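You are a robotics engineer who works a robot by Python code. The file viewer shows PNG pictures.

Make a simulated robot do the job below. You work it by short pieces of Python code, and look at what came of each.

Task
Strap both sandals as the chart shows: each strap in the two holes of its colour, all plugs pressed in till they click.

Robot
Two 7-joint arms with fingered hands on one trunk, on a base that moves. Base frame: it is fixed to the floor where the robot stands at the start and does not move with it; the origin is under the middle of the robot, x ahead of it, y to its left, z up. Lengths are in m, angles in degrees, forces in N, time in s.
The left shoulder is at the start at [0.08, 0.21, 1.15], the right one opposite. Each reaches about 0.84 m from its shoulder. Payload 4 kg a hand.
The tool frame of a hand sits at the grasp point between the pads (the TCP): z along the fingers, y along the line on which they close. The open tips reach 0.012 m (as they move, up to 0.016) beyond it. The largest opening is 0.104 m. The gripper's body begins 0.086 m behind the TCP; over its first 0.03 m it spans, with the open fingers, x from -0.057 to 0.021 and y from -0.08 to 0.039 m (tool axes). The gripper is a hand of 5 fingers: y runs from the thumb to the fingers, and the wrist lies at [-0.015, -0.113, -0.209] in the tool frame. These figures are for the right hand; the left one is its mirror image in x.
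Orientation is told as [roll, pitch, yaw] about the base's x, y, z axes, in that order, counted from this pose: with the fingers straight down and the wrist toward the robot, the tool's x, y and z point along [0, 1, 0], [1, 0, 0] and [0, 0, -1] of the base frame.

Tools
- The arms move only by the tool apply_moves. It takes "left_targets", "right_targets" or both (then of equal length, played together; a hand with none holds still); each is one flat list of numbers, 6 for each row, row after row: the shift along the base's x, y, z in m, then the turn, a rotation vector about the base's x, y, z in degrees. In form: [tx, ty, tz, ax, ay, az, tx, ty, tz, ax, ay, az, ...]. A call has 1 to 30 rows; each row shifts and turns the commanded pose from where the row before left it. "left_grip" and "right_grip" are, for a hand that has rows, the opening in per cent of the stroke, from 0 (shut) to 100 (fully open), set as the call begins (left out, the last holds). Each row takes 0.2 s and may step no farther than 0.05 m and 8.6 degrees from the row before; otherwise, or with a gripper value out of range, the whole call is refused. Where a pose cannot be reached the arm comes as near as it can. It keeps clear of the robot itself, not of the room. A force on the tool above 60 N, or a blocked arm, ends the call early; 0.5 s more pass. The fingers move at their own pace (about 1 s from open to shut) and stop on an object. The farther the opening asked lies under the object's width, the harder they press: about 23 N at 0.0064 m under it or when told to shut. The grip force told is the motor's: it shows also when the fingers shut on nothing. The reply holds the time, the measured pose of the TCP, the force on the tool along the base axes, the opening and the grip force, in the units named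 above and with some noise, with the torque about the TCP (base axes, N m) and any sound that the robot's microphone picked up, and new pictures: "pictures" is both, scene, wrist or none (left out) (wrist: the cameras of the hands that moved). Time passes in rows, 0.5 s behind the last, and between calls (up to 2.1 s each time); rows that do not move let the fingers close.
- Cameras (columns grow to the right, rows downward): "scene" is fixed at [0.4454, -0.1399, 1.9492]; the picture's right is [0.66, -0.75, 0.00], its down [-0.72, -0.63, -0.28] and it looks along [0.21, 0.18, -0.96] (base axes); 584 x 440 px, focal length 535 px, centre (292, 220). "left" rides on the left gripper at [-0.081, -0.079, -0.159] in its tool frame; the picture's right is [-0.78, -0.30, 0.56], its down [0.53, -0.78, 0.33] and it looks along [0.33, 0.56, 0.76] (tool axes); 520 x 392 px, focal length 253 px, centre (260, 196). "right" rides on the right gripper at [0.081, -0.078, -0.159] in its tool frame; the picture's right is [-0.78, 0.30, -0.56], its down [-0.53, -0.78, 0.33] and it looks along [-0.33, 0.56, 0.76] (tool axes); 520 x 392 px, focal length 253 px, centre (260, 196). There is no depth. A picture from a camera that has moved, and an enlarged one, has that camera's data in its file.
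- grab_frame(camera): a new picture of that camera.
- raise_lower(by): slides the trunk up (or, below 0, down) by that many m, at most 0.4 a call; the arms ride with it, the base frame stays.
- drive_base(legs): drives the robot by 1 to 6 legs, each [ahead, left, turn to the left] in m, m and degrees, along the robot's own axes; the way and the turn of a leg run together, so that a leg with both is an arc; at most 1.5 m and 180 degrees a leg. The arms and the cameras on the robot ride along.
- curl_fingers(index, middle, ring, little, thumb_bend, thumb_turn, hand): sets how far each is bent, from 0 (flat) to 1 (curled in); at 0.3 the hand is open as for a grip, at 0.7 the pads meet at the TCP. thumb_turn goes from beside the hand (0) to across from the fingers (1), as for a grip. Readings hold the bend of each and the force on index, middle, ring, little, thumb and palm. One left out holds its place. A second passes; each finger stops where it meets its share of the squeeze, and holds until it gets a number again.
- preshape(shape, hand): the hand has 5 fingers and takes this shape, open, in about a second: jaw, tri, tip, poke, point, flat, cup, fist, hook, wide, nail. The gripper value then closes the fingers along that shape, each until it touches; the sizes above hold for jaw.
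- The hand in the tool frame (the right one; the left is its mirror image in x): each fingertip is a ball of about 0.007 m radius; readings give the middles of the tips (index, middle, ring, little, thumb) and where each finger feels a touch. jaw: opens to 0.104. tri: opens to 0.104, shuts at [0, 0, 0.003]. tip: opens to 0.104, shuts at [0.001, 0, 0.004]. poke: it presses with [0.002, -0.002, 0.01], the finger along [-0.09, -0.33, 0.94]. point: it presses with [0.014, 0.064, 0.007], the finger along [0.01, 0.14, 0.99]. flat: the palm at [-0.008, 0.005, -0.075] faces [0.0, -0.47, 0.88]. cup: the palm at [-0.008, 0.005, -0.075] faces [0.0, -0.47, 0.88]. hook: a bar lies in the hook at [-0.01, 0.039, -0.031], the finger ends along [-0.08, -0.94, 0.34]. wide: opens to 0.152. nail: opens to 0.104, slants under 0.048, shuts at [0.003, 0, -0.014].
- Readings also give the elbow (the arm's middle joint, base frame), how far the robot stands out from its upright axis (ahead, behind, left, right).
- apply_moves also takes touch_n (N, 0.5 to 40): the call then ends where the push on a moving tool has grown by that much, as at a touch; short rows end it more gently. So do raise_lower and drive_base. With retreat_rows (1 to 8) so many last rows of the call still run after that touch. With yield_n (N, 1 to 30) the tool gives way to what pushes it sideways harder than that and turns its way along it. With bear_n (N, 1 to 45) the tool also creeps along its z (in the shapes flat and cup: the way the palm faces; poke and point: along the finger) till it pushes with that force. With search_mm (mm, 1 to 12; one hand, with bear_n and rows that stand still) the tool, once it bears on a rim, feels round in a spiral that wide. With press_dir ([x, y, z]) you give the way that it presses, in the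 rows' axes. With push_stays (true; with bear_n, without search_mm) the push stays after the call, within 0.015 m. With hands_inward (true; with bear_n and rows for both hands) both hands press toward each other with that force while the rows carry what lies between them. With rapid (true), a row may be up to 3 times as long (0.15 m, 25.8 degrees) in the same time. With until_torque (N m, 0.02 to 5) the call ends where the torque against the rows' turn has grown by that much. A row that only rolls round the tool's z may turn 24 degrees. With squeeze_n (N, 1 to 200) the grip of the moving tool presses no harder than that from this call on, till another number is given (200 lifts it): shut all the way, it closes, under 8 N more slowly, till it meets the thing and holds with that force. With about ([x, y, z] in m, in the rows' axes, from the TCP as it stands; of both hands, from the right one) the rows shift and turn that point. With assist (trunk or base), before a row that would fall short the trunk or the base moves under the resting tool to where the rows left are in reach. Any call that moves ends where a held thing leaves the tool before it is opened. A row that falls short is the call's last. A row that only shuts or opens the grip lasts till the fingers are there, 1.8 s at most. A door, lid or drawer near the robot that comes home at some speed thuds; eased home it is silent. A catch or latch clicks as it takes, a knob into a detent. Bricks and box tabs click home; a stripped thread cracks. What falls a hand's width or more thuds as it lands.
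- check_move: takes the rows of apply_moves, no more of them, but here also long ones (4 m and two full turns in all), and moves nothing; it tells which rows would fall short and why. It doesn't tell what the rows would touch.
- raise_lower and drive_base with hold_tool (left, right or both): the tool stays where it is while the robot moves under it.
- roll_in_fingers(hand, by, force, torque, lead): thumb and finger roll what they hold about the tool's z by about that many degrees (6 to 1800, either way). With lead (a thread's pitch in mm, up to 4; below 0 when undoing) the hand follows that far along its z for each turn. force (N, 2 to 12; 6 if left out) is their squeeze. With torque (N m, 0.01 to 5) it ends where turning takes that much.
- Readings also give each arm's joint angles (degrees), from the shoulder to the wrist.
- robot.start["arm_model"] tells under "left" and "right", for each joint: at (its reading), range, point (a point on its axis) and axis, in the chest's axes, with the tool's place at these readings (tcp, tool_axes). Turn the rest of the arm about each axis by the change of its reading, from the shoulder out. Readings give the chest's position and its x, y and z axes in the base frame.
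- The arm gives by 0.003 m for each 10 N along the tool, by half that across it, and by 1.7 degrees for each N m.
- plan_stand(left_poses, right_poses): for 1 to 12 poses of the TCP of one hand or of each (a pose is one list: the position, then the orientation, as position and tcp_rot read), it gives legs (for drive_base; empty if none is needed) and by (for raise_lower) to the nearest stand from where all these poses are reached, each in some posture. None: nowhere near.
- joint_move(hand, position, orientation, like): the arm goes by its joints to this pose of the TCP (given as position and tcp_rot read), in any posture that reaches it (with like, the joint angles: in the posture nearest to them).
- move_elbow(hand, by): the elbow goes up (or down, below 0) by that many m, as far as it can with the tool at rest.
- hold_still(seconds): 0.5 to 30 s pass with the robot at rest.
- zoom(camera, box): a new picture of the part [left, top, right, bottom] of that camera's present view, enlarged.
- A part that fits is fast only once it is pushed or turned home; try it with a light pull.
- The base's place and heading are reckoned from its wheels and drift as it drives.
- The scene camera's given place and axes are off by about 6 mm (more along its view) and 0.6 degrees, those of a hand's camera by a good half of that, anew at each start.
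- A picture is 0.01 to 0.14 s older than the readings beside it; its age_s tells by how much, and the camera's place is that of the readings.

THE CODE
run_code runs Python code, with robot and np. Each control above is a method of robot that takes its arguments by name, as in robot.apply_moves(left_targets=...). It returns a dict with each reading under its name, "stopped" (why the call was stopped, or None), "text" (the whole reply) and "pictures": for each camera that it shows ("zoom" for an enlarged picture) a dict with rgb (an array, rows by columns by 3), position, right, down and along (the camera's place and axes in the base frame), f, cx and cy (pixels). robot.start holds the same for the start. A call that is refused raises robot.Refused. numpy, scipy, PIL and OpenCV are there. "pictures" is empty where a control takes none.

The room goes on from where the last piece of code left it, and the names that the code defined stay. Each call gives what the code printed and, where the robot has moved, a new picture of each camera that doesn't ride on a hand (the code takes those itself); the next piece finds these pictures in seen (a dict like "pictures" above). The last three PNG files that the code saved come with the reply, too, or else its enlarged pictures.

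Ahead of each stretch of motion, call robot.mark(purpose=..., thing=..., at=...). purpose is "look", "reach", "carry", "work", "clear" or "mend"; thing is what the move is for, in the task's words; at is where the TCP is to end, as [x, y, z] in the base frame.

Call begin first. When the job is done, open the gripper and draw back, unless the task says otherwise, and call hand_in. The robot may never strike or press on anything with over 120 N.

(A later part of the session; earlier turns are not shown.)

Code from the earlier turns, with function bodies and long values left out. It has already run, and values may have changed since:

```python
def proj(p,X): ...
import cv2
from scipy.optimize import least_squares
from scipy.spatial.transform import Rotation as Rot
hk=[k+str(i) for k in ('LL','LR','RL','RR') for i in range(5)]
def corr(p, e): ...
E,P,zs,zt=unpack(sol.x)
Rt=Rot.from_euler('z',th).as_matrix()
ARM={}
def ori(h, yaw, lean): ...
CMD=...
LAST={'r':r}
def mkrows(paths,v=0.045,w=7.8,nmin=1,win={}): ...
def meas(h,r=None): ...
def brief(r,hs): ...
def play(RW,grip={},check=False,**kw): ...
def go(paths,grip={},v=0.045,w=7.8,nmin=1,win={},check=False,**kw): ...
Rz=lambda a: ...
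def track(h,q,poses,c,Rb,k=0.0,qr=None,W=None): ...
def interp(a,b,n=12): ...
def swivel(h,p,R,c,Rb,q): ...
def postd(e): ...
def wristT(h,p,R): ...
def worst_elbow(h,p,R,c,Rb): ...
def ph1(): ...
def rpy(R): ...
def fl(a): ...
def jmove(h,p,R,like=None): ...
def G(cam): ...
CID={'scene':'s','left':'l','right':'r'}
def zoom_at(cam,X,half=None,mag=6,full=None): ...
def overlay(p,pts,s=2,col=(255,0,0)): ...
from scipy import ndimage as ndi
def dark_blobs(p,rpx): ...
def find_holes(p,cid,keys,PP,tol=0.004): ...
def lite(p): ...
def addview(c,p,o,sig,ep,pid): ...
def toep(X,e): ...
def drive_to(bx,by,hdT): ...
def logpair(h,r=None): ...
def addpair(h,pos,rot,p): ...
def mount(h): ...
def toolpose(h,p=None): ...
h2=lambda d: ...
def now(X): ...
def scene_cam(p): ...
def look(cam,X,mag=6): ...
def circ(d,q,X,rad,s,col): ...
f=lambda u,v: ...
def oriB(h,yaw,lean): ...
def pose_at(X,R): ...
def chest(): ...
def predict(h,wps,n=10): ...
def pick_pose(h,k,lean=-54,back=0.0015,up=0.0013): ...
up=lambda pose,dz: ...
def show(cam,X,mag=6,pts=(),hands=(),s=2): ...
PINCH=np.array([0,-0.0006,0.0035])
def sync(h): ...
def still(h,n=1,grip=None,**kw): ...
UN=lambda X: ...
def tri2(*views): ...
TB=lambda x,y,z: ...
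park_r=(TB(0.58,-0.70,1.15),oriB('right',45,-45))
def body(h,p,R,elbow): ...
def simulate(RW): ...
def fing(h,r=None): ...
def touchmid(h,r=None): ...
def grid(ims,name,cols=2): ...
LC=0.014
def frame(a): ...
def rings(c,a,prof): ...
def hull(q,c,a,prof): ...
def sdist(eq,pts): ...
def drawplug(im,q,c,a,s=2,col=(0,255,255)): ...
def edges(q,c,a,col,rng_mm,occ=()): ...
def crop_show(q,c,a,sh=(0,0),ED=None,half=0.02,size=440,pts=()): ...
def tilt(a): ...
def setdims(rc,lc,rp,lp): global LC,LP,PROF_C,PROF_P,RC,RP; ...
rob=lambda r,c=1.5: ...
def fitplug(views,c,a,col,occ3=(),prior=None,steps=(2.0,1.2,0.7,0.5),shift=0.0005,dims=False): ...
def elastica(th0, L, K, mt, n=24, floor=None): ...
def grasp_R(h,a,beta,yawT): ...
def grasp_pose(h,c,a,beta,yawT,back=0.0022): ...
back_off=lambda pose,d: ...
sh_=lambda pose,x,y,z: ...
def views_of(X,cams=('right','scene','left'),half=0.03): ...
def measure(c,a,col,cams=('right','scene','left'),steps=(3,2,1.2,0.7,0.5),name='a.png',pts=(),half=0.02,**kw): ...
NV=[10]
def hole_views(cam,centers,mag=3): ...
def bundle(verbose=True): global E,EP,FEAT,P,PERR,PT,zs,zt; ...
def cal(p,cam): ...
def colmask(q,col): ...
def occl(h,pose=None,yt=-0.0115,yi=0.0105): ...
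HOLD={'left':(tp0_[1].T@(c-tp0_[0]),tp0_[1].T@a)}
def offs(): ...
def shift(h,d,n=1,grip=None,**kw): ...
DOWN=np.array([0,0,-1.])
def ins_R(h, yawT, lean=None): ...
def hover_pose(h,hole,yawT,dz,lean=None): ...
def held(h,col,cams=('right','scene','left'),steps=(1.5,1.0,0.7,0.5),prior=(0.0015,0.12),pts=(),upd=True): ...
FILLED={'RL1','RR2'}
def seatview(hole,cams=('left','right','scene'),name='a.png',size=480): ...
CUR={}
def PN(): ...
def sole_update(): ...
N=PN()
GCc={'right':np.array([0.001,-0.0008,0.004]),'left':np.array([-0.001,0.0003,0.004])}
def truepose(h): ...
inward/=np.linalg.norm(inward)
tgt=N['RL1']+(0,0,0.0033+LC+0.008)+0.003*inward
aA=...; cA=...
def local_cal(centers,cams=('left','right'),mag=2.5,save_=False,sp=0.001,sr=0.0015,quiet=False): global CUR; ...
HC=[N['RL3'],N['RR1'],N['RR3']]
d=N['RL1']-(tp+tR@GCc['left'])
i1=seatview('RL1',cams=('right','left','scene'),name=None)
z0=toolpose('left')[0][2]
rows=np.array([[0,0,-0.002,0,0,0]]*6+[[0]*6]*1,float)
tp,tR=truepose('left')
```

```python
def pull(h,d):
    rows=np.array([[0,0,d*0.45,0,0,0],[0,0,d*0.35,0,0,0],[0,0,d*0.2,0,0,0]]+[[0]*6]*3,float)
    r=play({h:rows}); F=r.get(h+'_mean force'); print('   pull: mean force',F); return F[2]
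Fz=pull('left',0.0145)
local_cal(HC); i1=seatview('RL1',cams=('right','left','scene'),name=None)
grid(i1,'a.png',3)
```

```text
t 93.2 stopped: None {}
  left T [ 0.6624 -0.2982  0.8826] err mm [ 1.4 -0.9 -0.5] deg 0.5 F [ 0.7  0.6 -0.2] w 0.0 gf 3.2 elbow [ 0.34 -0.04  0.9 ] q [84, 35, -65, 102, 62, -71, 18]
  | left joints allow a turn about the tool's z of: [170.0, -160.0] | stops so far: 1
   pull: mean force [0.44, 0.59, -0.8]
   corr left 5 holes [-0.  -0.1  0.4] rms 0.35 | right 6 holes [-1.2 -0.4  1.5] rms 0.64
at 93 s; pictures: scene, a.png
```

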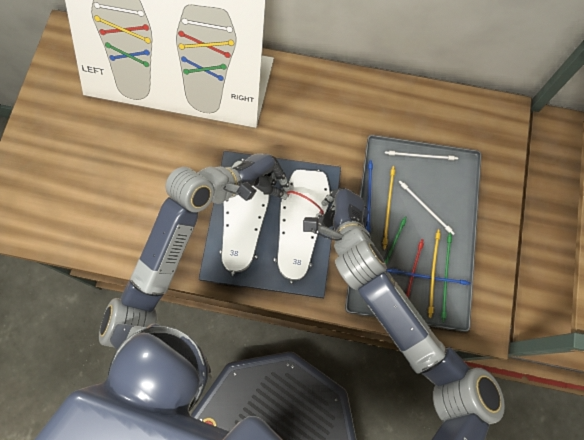

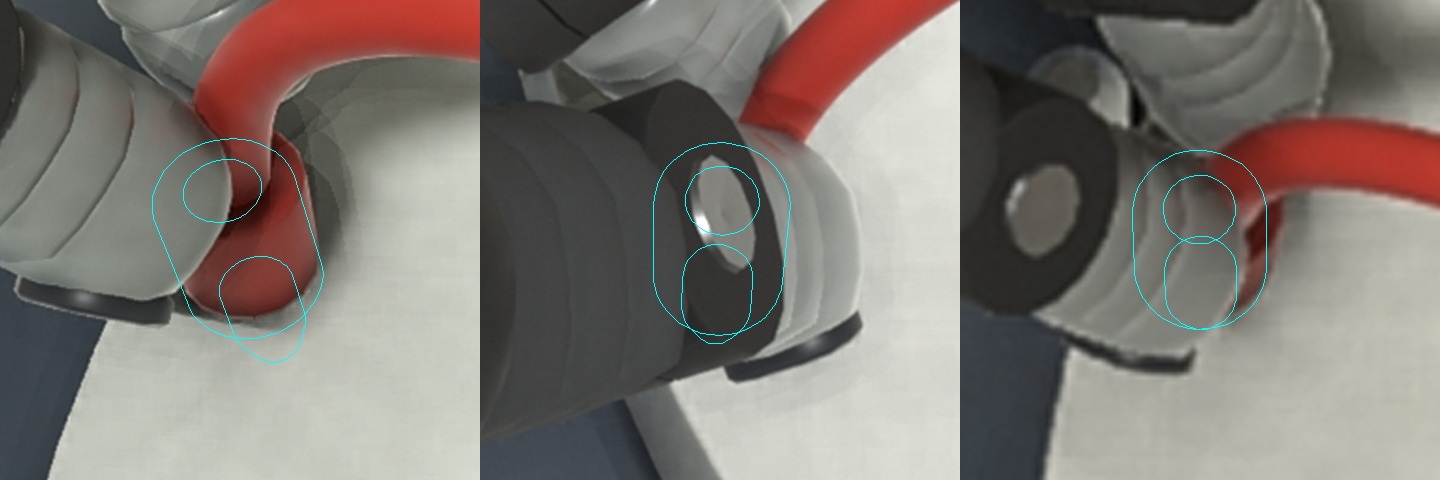

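```python
robot.mark(purpose='clear',thing='red strap',at=fl(CMD['left'][0]))
r=play({'left':np.array([[0,0,-0.002,0,0,0],[0]*6,[0]*6],float)},grip={'left':11}); fing('left'); CUR={}
sole_update();N=PN();local_cal(HC)
tp,tR=truepose('left'); Xc=tp+tR@np.array([0,0.003,-0.012])
qf={cam:look(cam,Xc,m) for cam,m in (('right',2.2),('left',2.2),('scene',10))}
for cam,n in zip(qf,'abc'): overlay(qf[cam],[]).save(n+'.png')
```

```text
t 94.3 stopped: None {}
  left T [ 0.6619 -0.2975  0.8806] err mm [ 0.9 -0.2 -0.5] deg 0.5 F [-0.1  0.4  0.1] w 0.0123 gf 0.0 elbow [ 0.33 -0.04  0.9 ] q [84, 35, -65, 102, 62, -71, 18]
  | left joints allow a turn about the tool's z of: [170.0, -160.0] | stops so far: 1
   idx [-1.6 12.7  4.4] thumb [ -0.3 -13.6   3.1] forces [0.0, 0.0, 0.0, 0.1, 0.1, 0.1] []
   soles {'L': [0.0, 0.0, np.float64(-0.03), 5], 'R': [-0.7, -0.7, np.float64(-0.23), 6]}
   corr left 8 holes [0.5 0.5 0.7] rms 0.32 | right 8 holes [-0.5 -0.7  0.7] rms 0.45
at 94 s; pictures: scene, a.png, b.png, c.png
```

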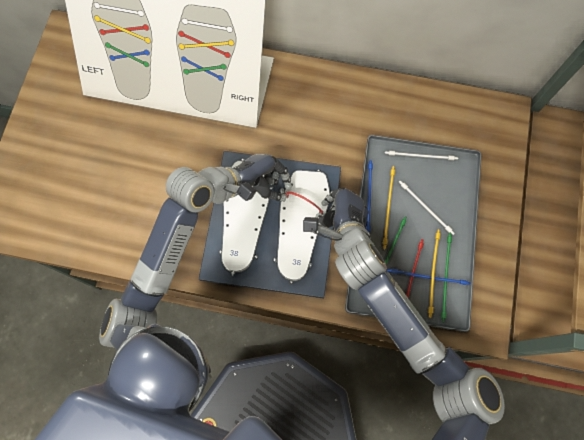

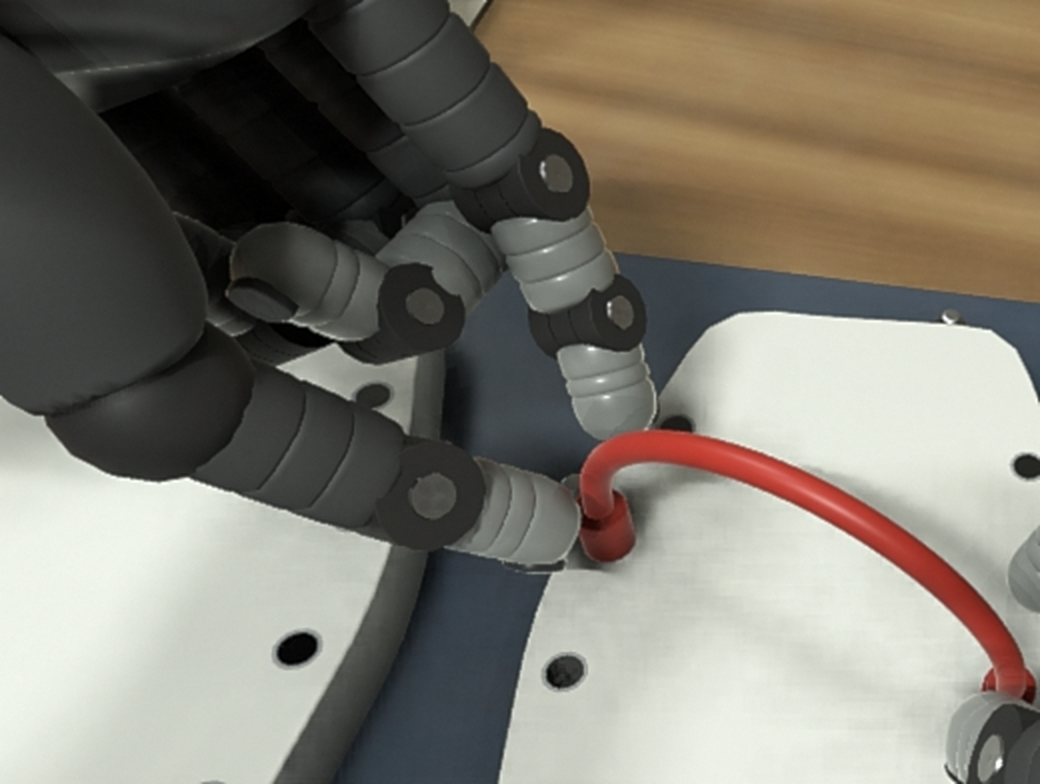

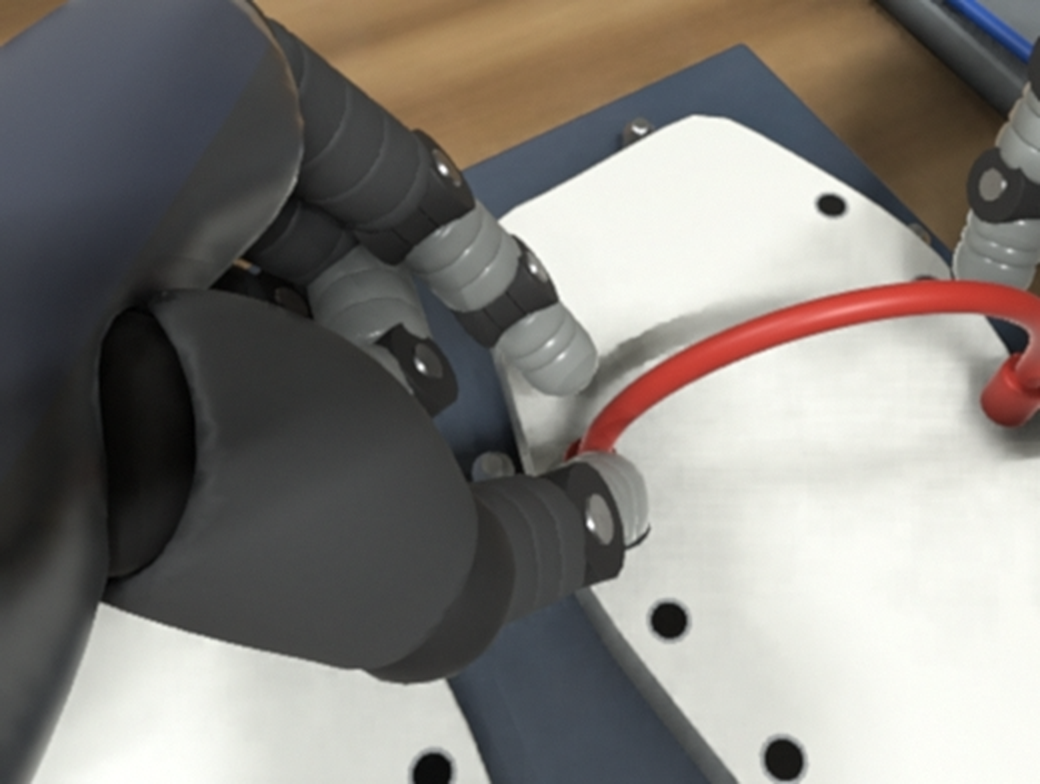

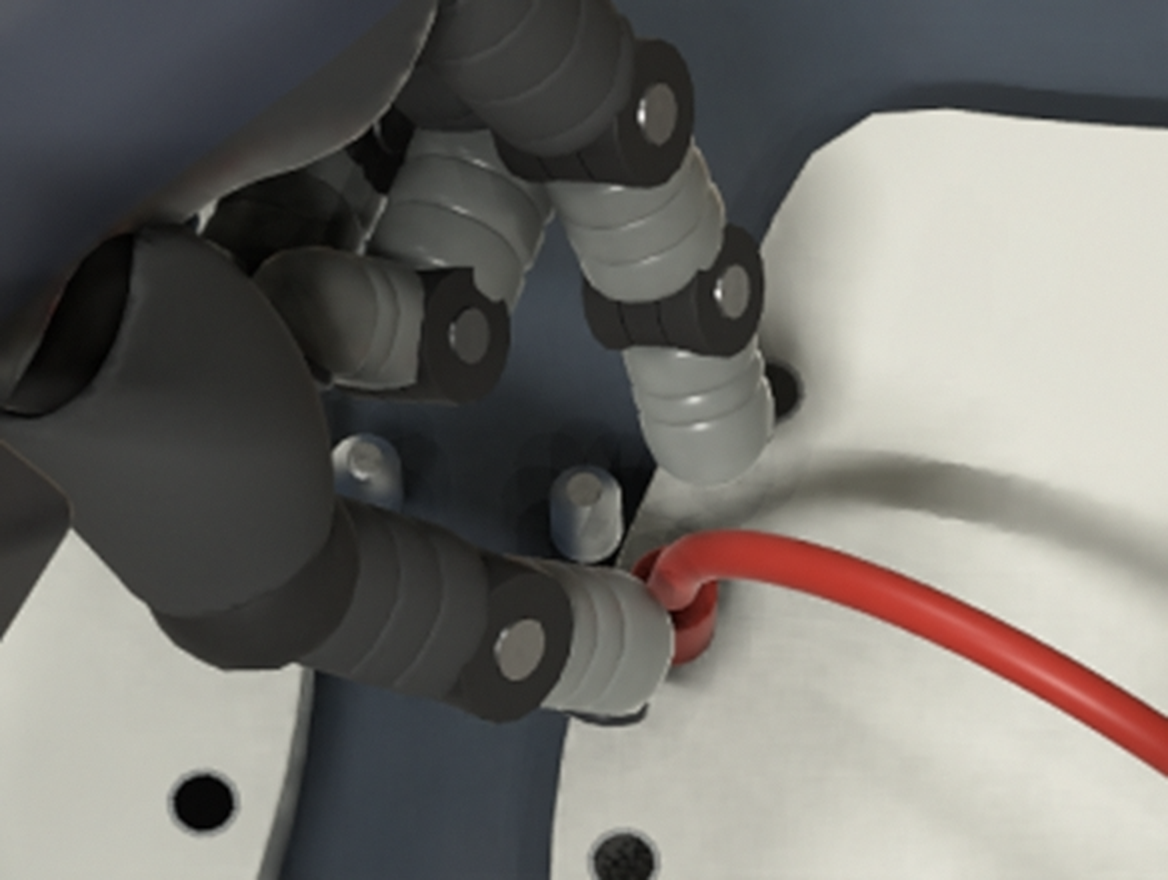

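```python
for n,vs_ in dict(idxDIP=((620,312),(535,267),(731,291)),idxPIP=((557,174),(446,167),(657,114)),thumbIP=((433,495),(600,519),(520,648)),midDIP=((424,306),(428,362),(469,337)),idxTip=((612,402),(563,362),(708,420)),thumbTip=((543,520),(612,495),(612,640))).items():
    X,e=tri2(*zip(qf.values(),vs_)); print(n,(tR.T@(X-tp)*1000).round(1),e)
```

```text
idxDIP [-8.6 23.2 -9.5] [0.1 0.1 0.1]
idxPIP [-11.8  31.4 -33.6] [0.1 0.1 0.1]
thumbIP [ -9.1 -23.8 -16.9] [0.1 0.1 0. ]
midDIP [  1.8   4.1 -31.9] [0.  0.  0.1]
idxTip [-1.6 12.7  2.4] [0.3 1.  0.7]
thumbTip [ -1.5 -13.1   3.5] [0.4 0.4 0.5]
at 94 s; pictures: none, as the robot has not moved
```

```python
def simulate(RW,verbose=True):
    c,Rb=chest(); n=len(next(iter(RW.values()))); S={}; ok=True
    for h in ('left','right'):
        p,R=CMD[h]; ps=[]
        for i in range(n):
            if h in RW: p=p+RW[h][i,:3]; R=Rot.from_rotvec(np.radians(RW[h][i,3:])).as_matrix()@R
            ps.append((p,R))
        o=track(h,np.radians(LAST['r'][h+'_joint angles']),ps,c,Rb); S[h]=(ps,o)
        if h in RW:
            sh0=c+Rb@np.array([0.0765,0.21 if h=='left' else -0.21,0]); tb=[];po=[];shf=[];low=[]
            for (p,R),x in zip(ps,o):
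                B=body(h,p,R,x[2]); arm=B[6:7]+B[9:]+[(sh0+(x[2]-sh0)*t,0.06) for t in (0.5,0.75)]
                for X,r_ in arm:
                    e=Rt.T@X; tb.append(np.hypot(max(0.41-e[0],0),max(e[2]-(0.92 if (0.55<e[0] and -0.41<e[1]<-0.16) else 0.853 if e[0]>0.47 else 0.825),0))-r_)
                for X,r_ in B+arm[-2:]:
                    e=Rt.T@X; po.append(postd(e)-r_-0.015); shf.append(np.linalg.norm([max(0.40-e[0],0),max(e[1]+0.812,0),max(e[2]-1.06,0)])-r_)
            err=max(x[1] for x in o); mg=min(np.degrees(np.minimum(x[0]-ARM[h]['rng'][:,0],ARM[h]['rng'][:,1]-x[0])).min() for x in o)
            if verbose: print('  sim',h,n,'rows q',np.degrees(o[-1][0]).round(0).astype(int).tolist(),'err %.4f margin %.0f'%(err,mg),'elbow',(Rt.T@o[-1][2]).round(2),'gaps: table %.3f post %.3f shelf %.3f'%(min(tb),min(po),min(shf)))
            ok&=min(tb)>0.012 and min(po)>0.015 and min(shf)>0.015 and err<0.002
    cl=[]
    for i in range(n):
        A=body('left',*S['left'][0][i],S['left'][1][i][2]);B=body('right',*S['right'][0][i],S['right'][1][i][2])
        cl.append(min(np.linalg.norm(a-b)-ra-rb for a,ra in A for b,rb in B))
    if verbose: print('  arm-arm gap min %.3f at row %d, end %.3f'%(min(cl),int(np.argmin(cl)),cl[-1]))
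    return min(cl) if ok else -1
def reach_ok(RW):
    c_=robot.check_move(**{h+'_targets':fl(RW[h][:30].ravel()) for h in RW}); ok='every row' in c_['text']
    if not ok: print(c_['text'])
    return ok
def outward(h,d,dz):
    p,R=CMD[h]; o=R[:,0]*(-1 if h=='right' else 1); o[2]=0; o/=np.linalg.norm(o); return (p+d*o+(0,0,dz),R)
sync('left');sync('right')
(pp,Rp),a_=pick_pose('left','Y2a',-54,0.0015,0.001); pp=pp-0.0015*Rp[:,1]
RW=mkrows({'left':[outward('left',0.015,0.045),(TB(0.65,-0.31,0.99),oriB('left',-25,15)),(TB(0.645,-0.52,0.97),oriB('left',-70,-35)),up((pp,Rp),0.06),up((pp,Rp),0.02)],
           'right':[outward('right',0.02,0.045),(TB(0.62,-0.55,1.04),oriB('right',20,-5)),park_r]},win={'right':(0,0.68),'left':(0,1)})
g=simulate(RW);print(g,reach_ok(RW))
```

```text
sim left 21 rows q [12, 68, -100, 82, 5, -55, 19] err 0.0000 margin 24 elbow [ 0.54 -0.23  1.04] gaps: table 0.033 post 0.159 shelf 0.112
  sim right 21 rows q [35, 90, -57, 93, 67, -73, -33] err 0.0000 margin 34 elbow [ 0.2  -0.83  1.15] gaps: table 0.126 post 0.029 shelf 0.049
  arm-arm gap min 0.062 at row 0, end 0.165
0.062241920811561074 True
at 94 s; pictures: scene
```

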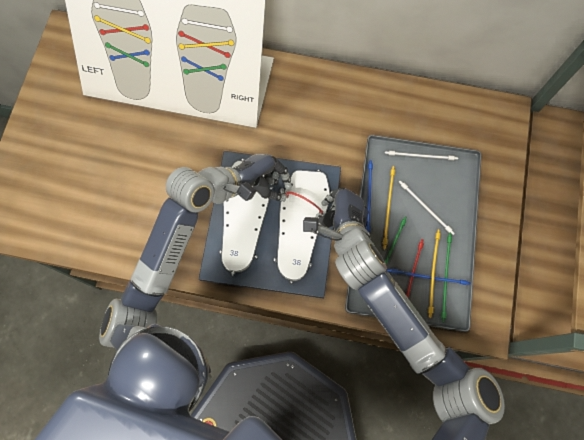

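```python
robot.mark(purpose='reach',thing='yellow strap',at=fl(pp))
r=play(RW,grip={'left':11,'right':20},squeeze_n=5); CUR={}; print(offs())
cY,aY,ims=measure(PN()['Y2a'],a_,'Y',cams=('left','scene','right'),name=None,steps=(2,1.2,0.7,0.5),prior=(0.0015,0.1),half=0.035)
print(Rt.T@PN()['Y2a']); grid(ims,'a.png',3)
overlay(look('scene',PN()['RL2']+TB(0,-0.03,0),5),[]).save('b.png')
```

```text
t 99.5 stopped: None {}
  left T [ 0.6212 -0.6372  0.8536] err mm [ 0.3 -0.7  1. ] deg 0.4 F [-0.7 -0.1  0.2] w 0.0118 gf 0.0 elbow [ 0.54 -0.23  1.04] q [14, 68, -100, 84, 5, -56, 19]
  right T [ 0.58   -0.6999  1.1493] err mm [ 0.   0.1 -0.7] deg 0.5 F [-0.1  0.1  0.3] w 0.0175 gf 0.0 elbow [ 0.2  -0.83  1.14] q [34, 90, -56, 93, 66, -75, -33]
  | left joints allow a turn about the tool's z of: [140.0, -150.0] | right joints allow a turn about the tool's z of: [240.0, -110.0] | stops so far: 1
{'left': [-0.7, 1.0, -0.3], 'right': [0.2, -0.1, -1.3]}
 plug [ 0.6254 -0.6378  0.8311] axisT [ 0.986 -0.164  0.02 ] tilt from down 91.1 shifts [[-0.2, 0.0], [-0.0, 0.0], [0.0, 0.0]] edges [8, 23, 0]
[ 0.62518056 -0.63740861  0.82952464]
at 100 s; pictures: scene, a.png, b.png
```

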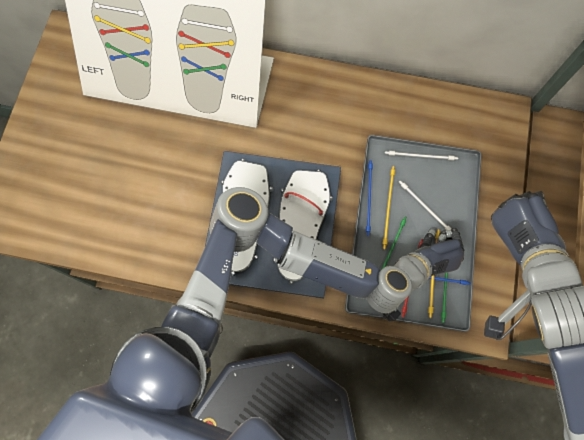

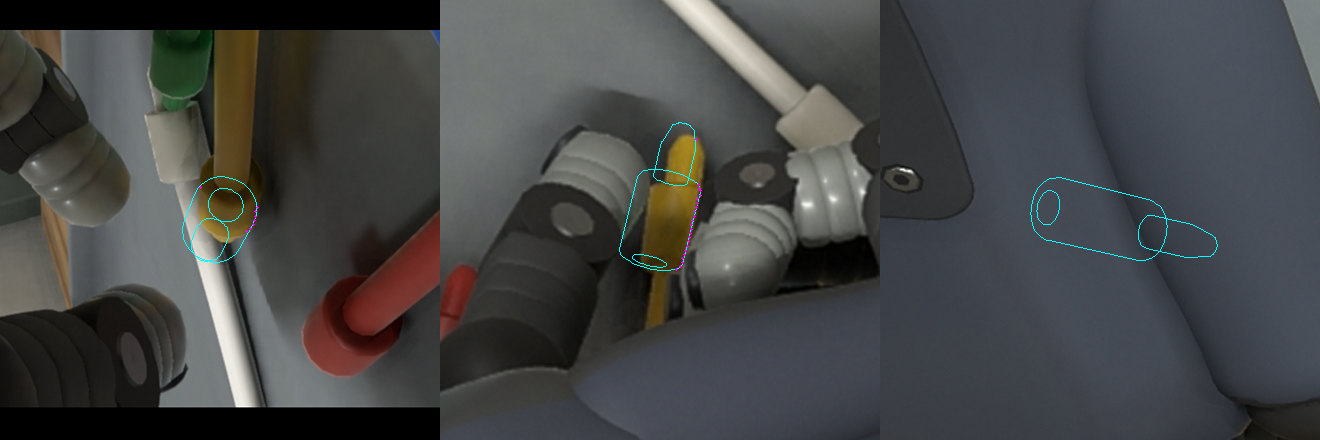

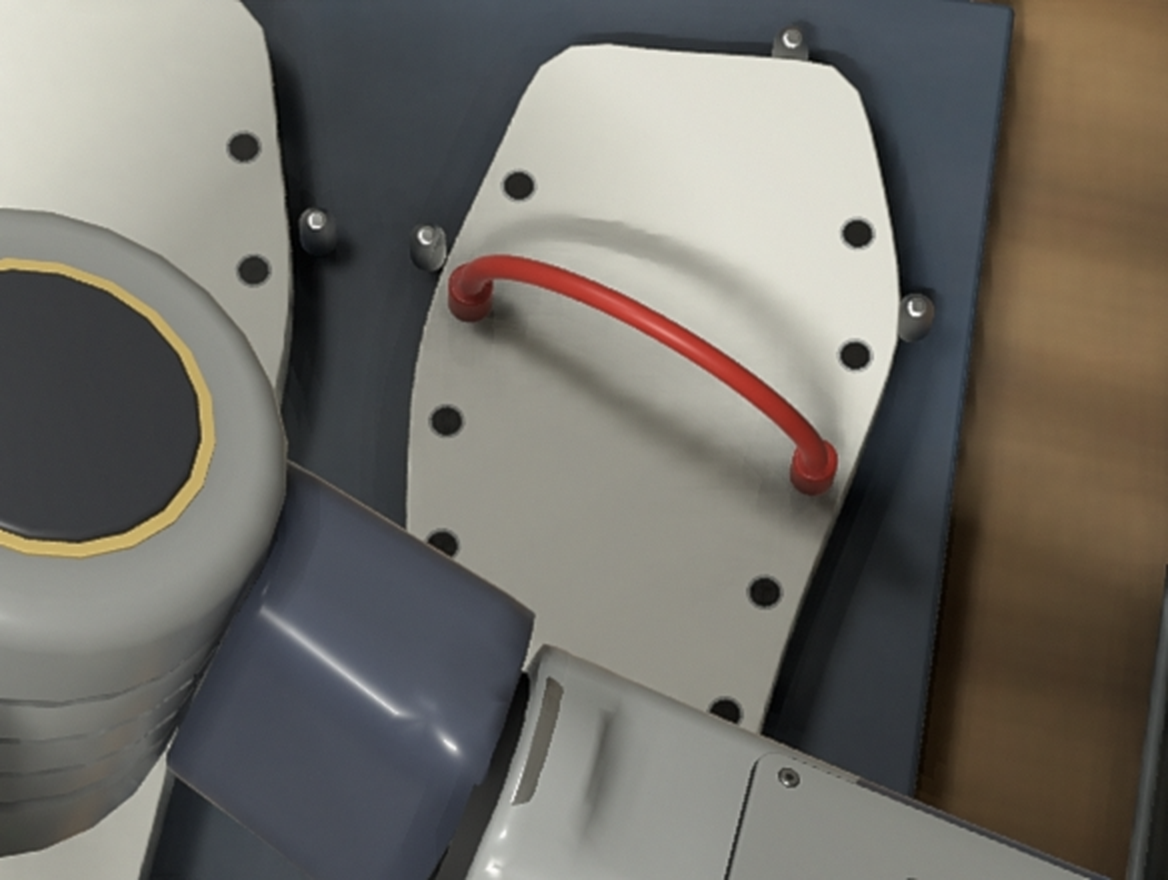

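```python
X=PN()['Y2a']; aY=(a_+(0,0,-0.12)); aY/=np.linalg.norm(aY)
V=views_of(X,('left','scene')); tp,tR=toolpose('left')
grid([crop_show(q,X,aY,size=600,half=0.025,pts=[tp+tR@PINCH,tp+tR@PINCH-(0,0,0.02)]) for q in V],'a.png',2)
print(Rt.T@(tp+tR@PINCH))
```

```text
[ 0.62297797 -0.63490099  0.85024541]
at 100 s; pictures: a.png
```

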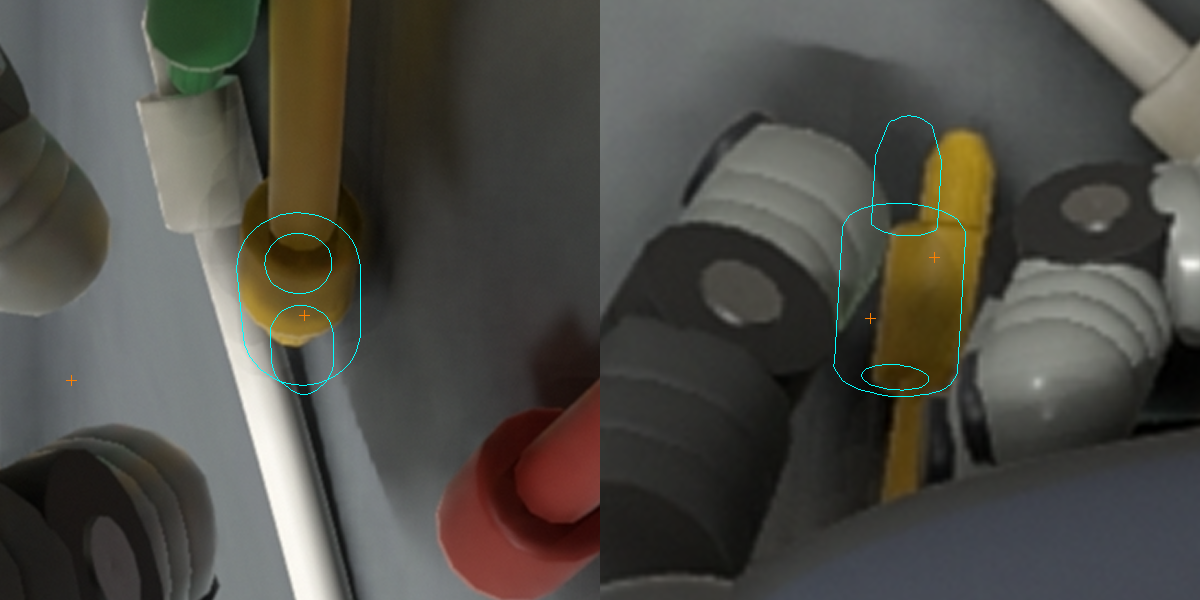

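```python
aY=Rt@np.array([0.993,-0.04,-0.11])
cY,aY,i1=measure(X+TB(-0.001,-0.0033,0),aY,'Y',cams=('left','scene'),name=None,steps=(1.2,0.7,0.5),prior=(0.0015,0.04),half=0.025,occ3=occl('left',yt=-0.0135))
cG,aG,i2=measure(PN()['G2a'],Rt@np.array([1,0,0.04]),'G',cams=('left',),name=None,steps=(2.5,1.2,0.7,0.5),prior=(0.002,0.04),half=0.025)
print(Rt.T@PN()['G2a']);grid(i1+i2,'a.png',3)
```

```text
plug [ 0.6246 -0.6416  0.8282] axisT [ 0.996 -0.047 -0.076] tilt from down 85.7 shifts [[0.1, -0.1], [0.0, -0.0]] edges [32, 41]
 plug [ 0.62   -0.6668  0.8279] axisT [ 1.    -0.008  0.028] tilt from down 91.6 shifts [[0.1, -0.0]] edges [43]
[ 0.62107502 -0.66715132  0.82959473]
at 100 s; pictures: a.png
```

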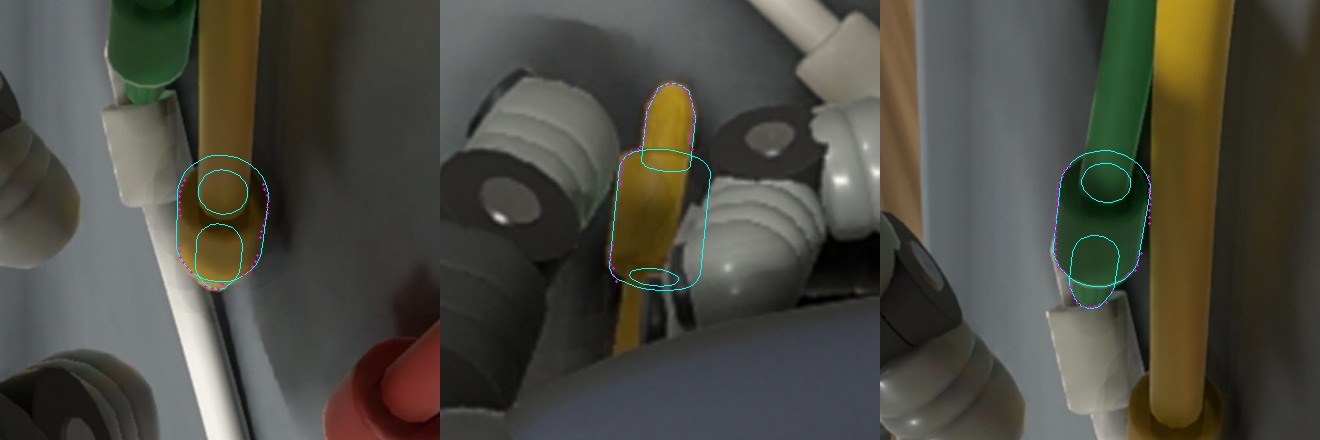

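```python
sync('left'); ah=aY.copy();ah[2]=0;ah/=np.linalg.norm(ah)
Rp=ori('left',np.degrees(np.arctan2(ah[1],ah[0]))-90,-54); lft=-Rp[:,1]
base_=cY-0.0025*ah; base_[2]=0.8295
w1=pose_at(base_+0.0017*lft+(0,0,0.0055),Rp); w2=pose_at(base_+0.0055*lft+(0,0,0.0012),Rp)
R1_=mkrows({'left':[w1]},v=0.007)['left']; d=w2[0]-w1[0]
RW={'left':np.vstack([R1_,np.tile(np.r_[d/2,0,0,0],(2,1)),np.tile([0,0,-0.0013,0,0,0],(4,1))])}
r=play(RW,touch_n=2.0); fing('left')
tp,tR=toolpose('left'); print('pinch at',Rt.T@(tp+tR@PINCH))
X=tp+tR@PINCH
grid([crop_show(q,X,None,size=600,half=0.03,pts=[X]) for q in views_of(X,('left','scene'))],'a.png',2)
```

```text
t 101.8 stopped: stopped in row 9 (left hand): the force on the tool changed by as much as was asked; the commanded pose now lies on the row's line, as far along as the tool got {}
  left T [ 0.6199 -0.6395  0.8345] err mm [ 0.4 -3.1  6.9] deg 0.1 F [-0.8  0.1  0.1] w 0.0117 gf 0.2 elbow [ 0.53 -0.23  1.03] q [14, 66, -101, 82, 2, -52, 19]
  | left joints allow a turn about the tool's z of: [130.0, -140.0] | stops so far: 1 | stopped in row 9 (left hand): the force on the tool changed by as much as was asked; the commanded pose now lies on the row's line, as far along as the tool got
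   idx [-1.6 12.7  4.4] thumb [ -0.3 -13.6   3.1] forces [0.3, 0.1, 0.0, 0.1, 0.0, 0.0] []
pinch at [ 0.62279669 -0.63839673  0.83054033]
at 102 s; pictures: scene, a.png
```

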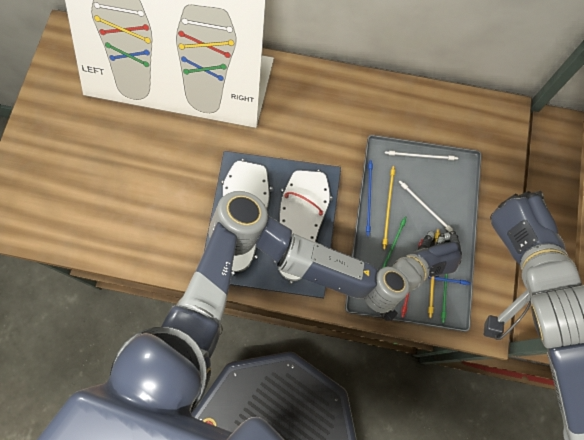

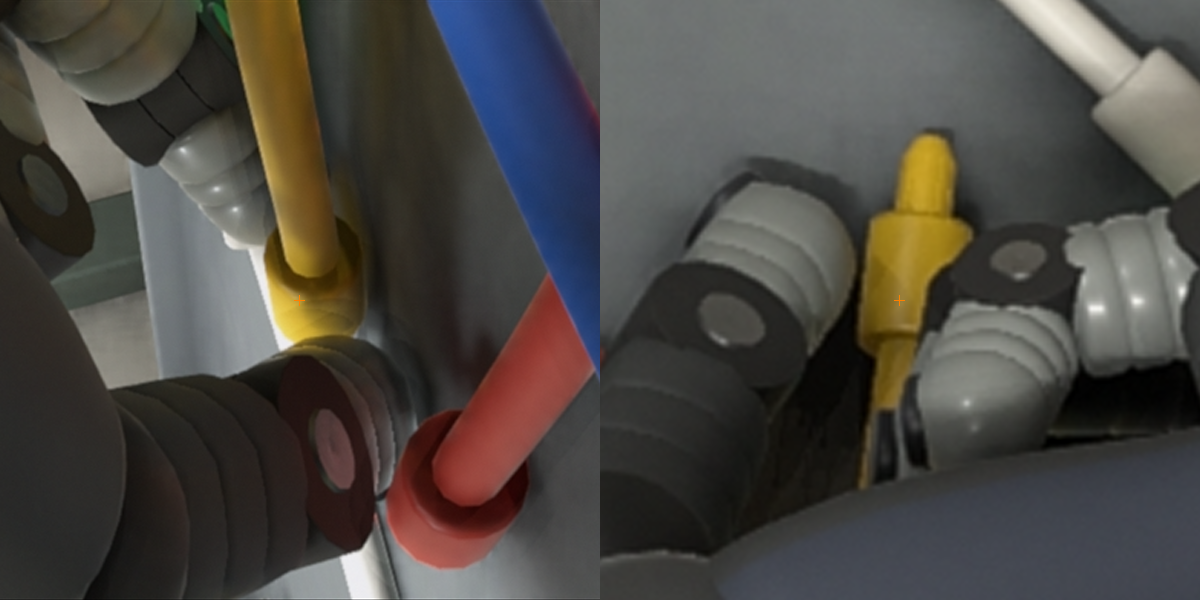

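```python
r=still('left',3,grip=0,squeeze_n=5); fing('left')
robot.mark(purpose='carry',thing='yellow strap',at=fl(PN()['RL2']+(0,0,0.02)))
sync('left'); r=go({'left':[up(CMD['left'],0.03)]},v=0.01); fing('left')
tp,tR=toolpose('left');X=tp+tR@PINCH
grid([crop_show(q,X,None,size=600,half=0.03,pts=[X]) for q in views_of(X,('left','scene'))],'a.png',2)
```

```text
t 103.2 stopped: None {}
  left T [ 0.6194 -0.6395  0.8346] err mm [-0.1 -3.1  7. ] deg 0.1 F [ 0.8 -0.2  2. ] w 0.0061 gf 4.8 elbow [ 0.53 -0.23  1.03] q [14, 66, -101, 82, 2, -52, 20]
  | left joints allow a turn about the tool's z of: [130.0, -140.0] | stops so far: 1
   idx [-1.   9.4  4.6] thumb [ 0.2 -9.7  2.6] forces [5.9, 0.0, 0.0, 0.0, 4.2, 0.0] [('left_touch', [[-0.0018, 0.0068, 0.0068], None, None, None, [-0.001, -0.0036, 0.0043]])]
t 105.0 stopped: None {}
  left T [ 0.6189 -0.6389  0.863 ] err mm [-0.5 -0.1  0.3] deg 0.2 F [-0.1 -0.  -0.6] w 0.006 gf 4.9 elbow [ 0.54 -0.23  1.05] q [14, 69, -99, 85, 6, -55, 16]
  | left joints allow a turn about the tool's z of: [140.0, -160.0] | stops so far: 1
   idx [-1.   9.4  4.6] thumb [ 0.2 -9.7  2.6] forces [4.3, 0.1, 0.0, 0.0, 4.2, 0.1] [('left_touch', [[-0.0019, 0.0052, 0.0051], None, None, None, [-0.0017, -0.0046, 0.0046]])]
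at 105 s; pictures: scene, a.png
```

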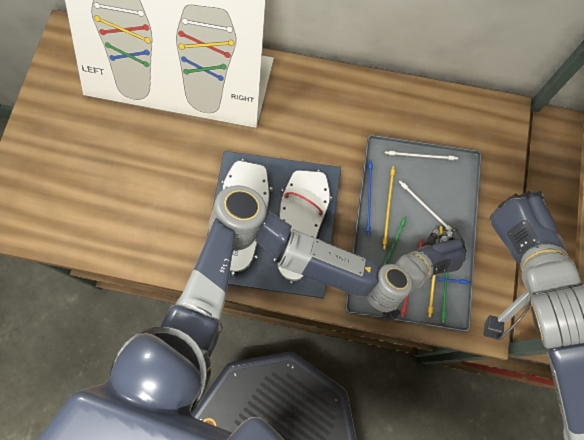

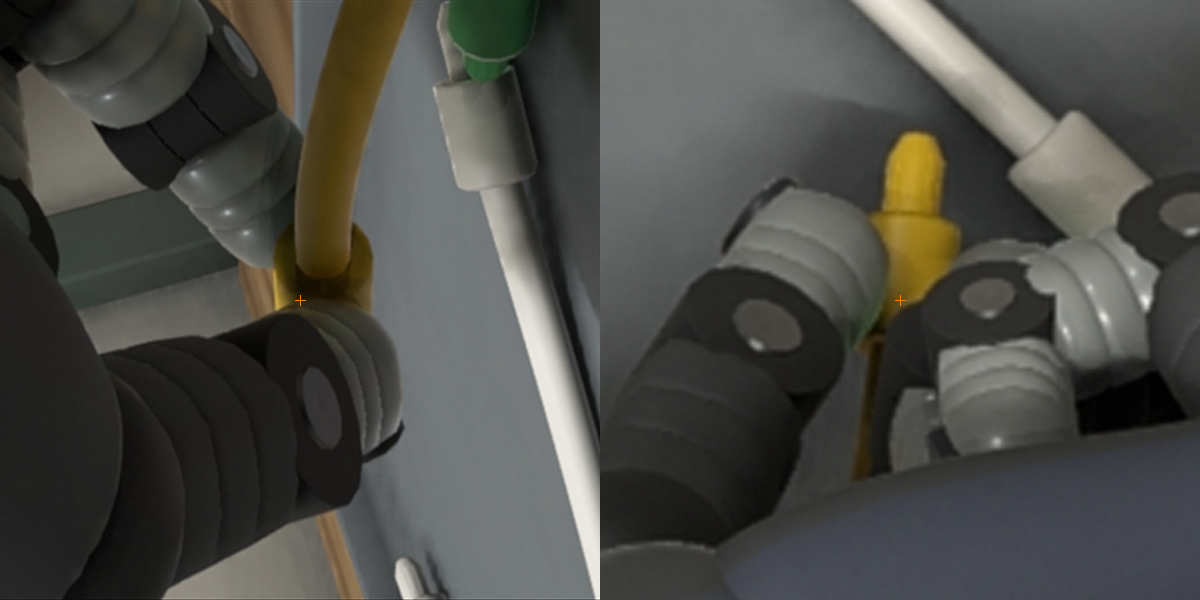

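```python
LEN={'R':0.1465,'B':0.148,'W':0.136,'Y':0.164,'G':0.166}
def expectB(cA,yawT,h,col,piv=17):
    x,z,t,_=elastica(np.radians(piv),LEN[col]-0.014,3.9e-4,0.1); dirn=Rt@Rz(yawT)@np.array([0,-1. if h=='left' else 1.,0])
    return cA+x*dirn+(0,0,z),np.sin(np.radians(t))*dirn+np.cos(np.radians(t))*DOWN,dirn
sync('left');sync('right');N=PN()
HOLD['left']=(np.array([-0.002,0.001,0.006]),np.array([0.7,0,0.714]))
yaw=15; Rins=oriB('left',yaw,37); cA=N['RL2']+(0,0,0.105); hovA=(cA-Rins@HOLD['left'][0],Rins)
eB,eaB,dirn=expectB(cA,yaw,'left','Y'); print(Rt.T@eB,tilt(eaB))
gB=grasp_pose('right',eB,eaB,27,yaw,back=0.015); preB=(gB[0]+0.042*dirn+(0,0,0.012),gB[1])
RW=mkrows({'left':[(TB(0.585,-0.63,0.945),oriB('left',-88,-42)),(TB(0.605,-0.51,1.0),oriB('left',-50,-5)),(TB(0.63,-0.35,0.98),oriB('left',0,30)),hovA],
           'right':[(TB(0.66,-0.57,1.03),oriB('right',28,-12)),preB]},v=0.036,w=6.8,win={'right':(0.55,1),'left':(0,0.92)})
g=simulate(RW)
if g>0.025 and reach_ok(RW):
    robot.mark(purpose='carry',thing='yellow strap',at=fl(hovA[0]))
    r=play(RW,grip={'right':16}); fing('left'); CUR={}
```

```text
[ 0.65737575 -0.39435789  0.887534  ] axisT [ 0.08 -0.3  -0.95] tilt from down 18.1
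  sim left 26 rows q [80, 34, -65, 128, 31, -85, 63] err 0.0000 margin 19 elbow [ 0.34 -0.05  0.9 ] gaps: table 0.025 post 0.150 shelf 0.111
  sim right 26 rows q [-7, 72, -65, 59, 58, -63, 21] err 0.0000 margin 35 elbow [ 0.33 -0.68  1.06] gaps: table 0.169 post 0.027 shelf 0.052
  arm-arm gap min 0.070 at row 3, end 0.072
t 110.8 stopped: None {}
  left T [ 0.631  -0.2949  0.9605] err mm [ 1.2  0.5 -0.4] deg 0.3 F [-0.2 -0.7 -0.1] w 0.006 gf 4.6 elbow [ 0.34 -0.05  0.9 ] q [80, 34, -63, 128, 32, -86, 64]
  right T [ 0.666  -0.4284  0.9189] err mm [-1.2  2.8  1.6] deg 0.1 F [-0.6 -0.4 -0.4] w 0.0146 gf 0.0 elbow [ 0.33 -0.68  1.05] q [-7, 72, -64, 60, 57, -64, 22]
  | left joints allow a turn about the tool's z of: [230.0, -90.0] | right joints allow a turn about the tool's z of: [90.0, -60.0] | stops so far: 1
   idx [-1.   9.4  4.6] thumb [ 0.2 -9.7  2.6] forces [4.1, 0.1, 0.0, 0.0, 4.1, 0.0] [('left_touch', [[-0.002, 0.0046, 0.0048], None, None, None, [-0.0013, -0.0048, 0.0048]])]
at 111 s; pictures: scene
```

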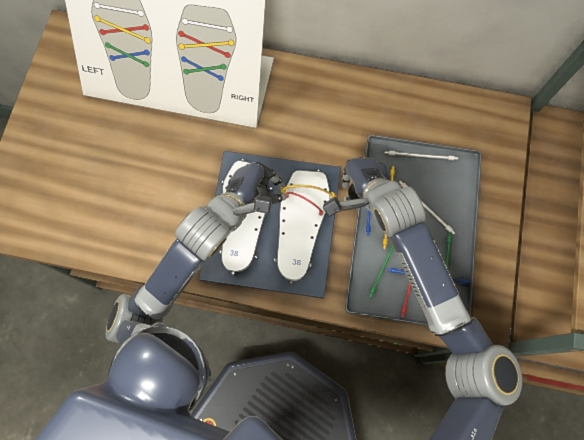

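```python
def overview(X,name='b.png',mags=(1.5,1.5,4.5)):
    grid([overlay(look(c,X,m),[],1 if c!='scene' else 0.89) for c,m in zip(('left','right','scene'),mags)],name,3)
def findplug(c0_,a0_,col,cams=('right','scene','left'),rad=0.022,step=0.002):
    # coarse 3-D search: collar discs must be of the colour in every view
    V=views_of(c0_,cams,half=0.045); g=np.arange(-rad,rad+1e-9,step); Pts=np.stack(np.meshgrid(g,g,g,indexing='ij'),-1).reshape(-1,3)+c0_; sc_=np.zeros(len(Pts))
    for q in V:
        z=(c0_-q['position'])@q['along']; ppm=q['f']/z/1000; M=(colmask(q,col)>0.5).astype(np.uint8); Dm=cv2.distanceTransform(M,cv2.DIST_L2,5)/ppm
        uv=proj(q,Pts); sc_+=np.clip(ndi.map_coordinates(Dm,[uv[:,1],uv[:,0]],order=1),0,5)**2
    return Pts[sc_.argmax()]
HC=[N['RL3'],N['RR1'],N['RR3']]
local_cal(HC)
cA,aA,i1=held('left','Y',steps=(3,2,1.2,0.7,0.5),prior=(0.003,0.3))
cB=findplug(eB,eaB,'Y'); cB,aB,i2=measure(cB,eaB,'Y',name=None,prior=(0.004,0.3))
grid(i1+i2,'a.png',3); overview((cA+cB)/2)
```

```text
corr left 9 holes [ 0.5 -0.2  0.4] rms 0.29 | right 6 holes [-0.7  0.7  0.7] rms 0.36
 plug [ 0.6346 -0.2978  0.9569] axisT [ 0.081  0.239 -0.968] tilt from down 14.6 shifts [[0.1, -0.3], [-0.0, 0.2], [0.0, 0.1]] edges [27, 12, 14]
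   in tool [-0.9  1.7  6.9] [0.747 0.143 0.649]
 plug [ 0.6555 -0.3989  0.9038] axisT [ 0.086 -0.394 -0.915] tilt from down 23.8 shifts [[-0.2, -0.3], [-0.0, 0.3], [0.3, -0.2]] edges [43, 19, 28]
at 111 s; pictures: a.png, b.png
```

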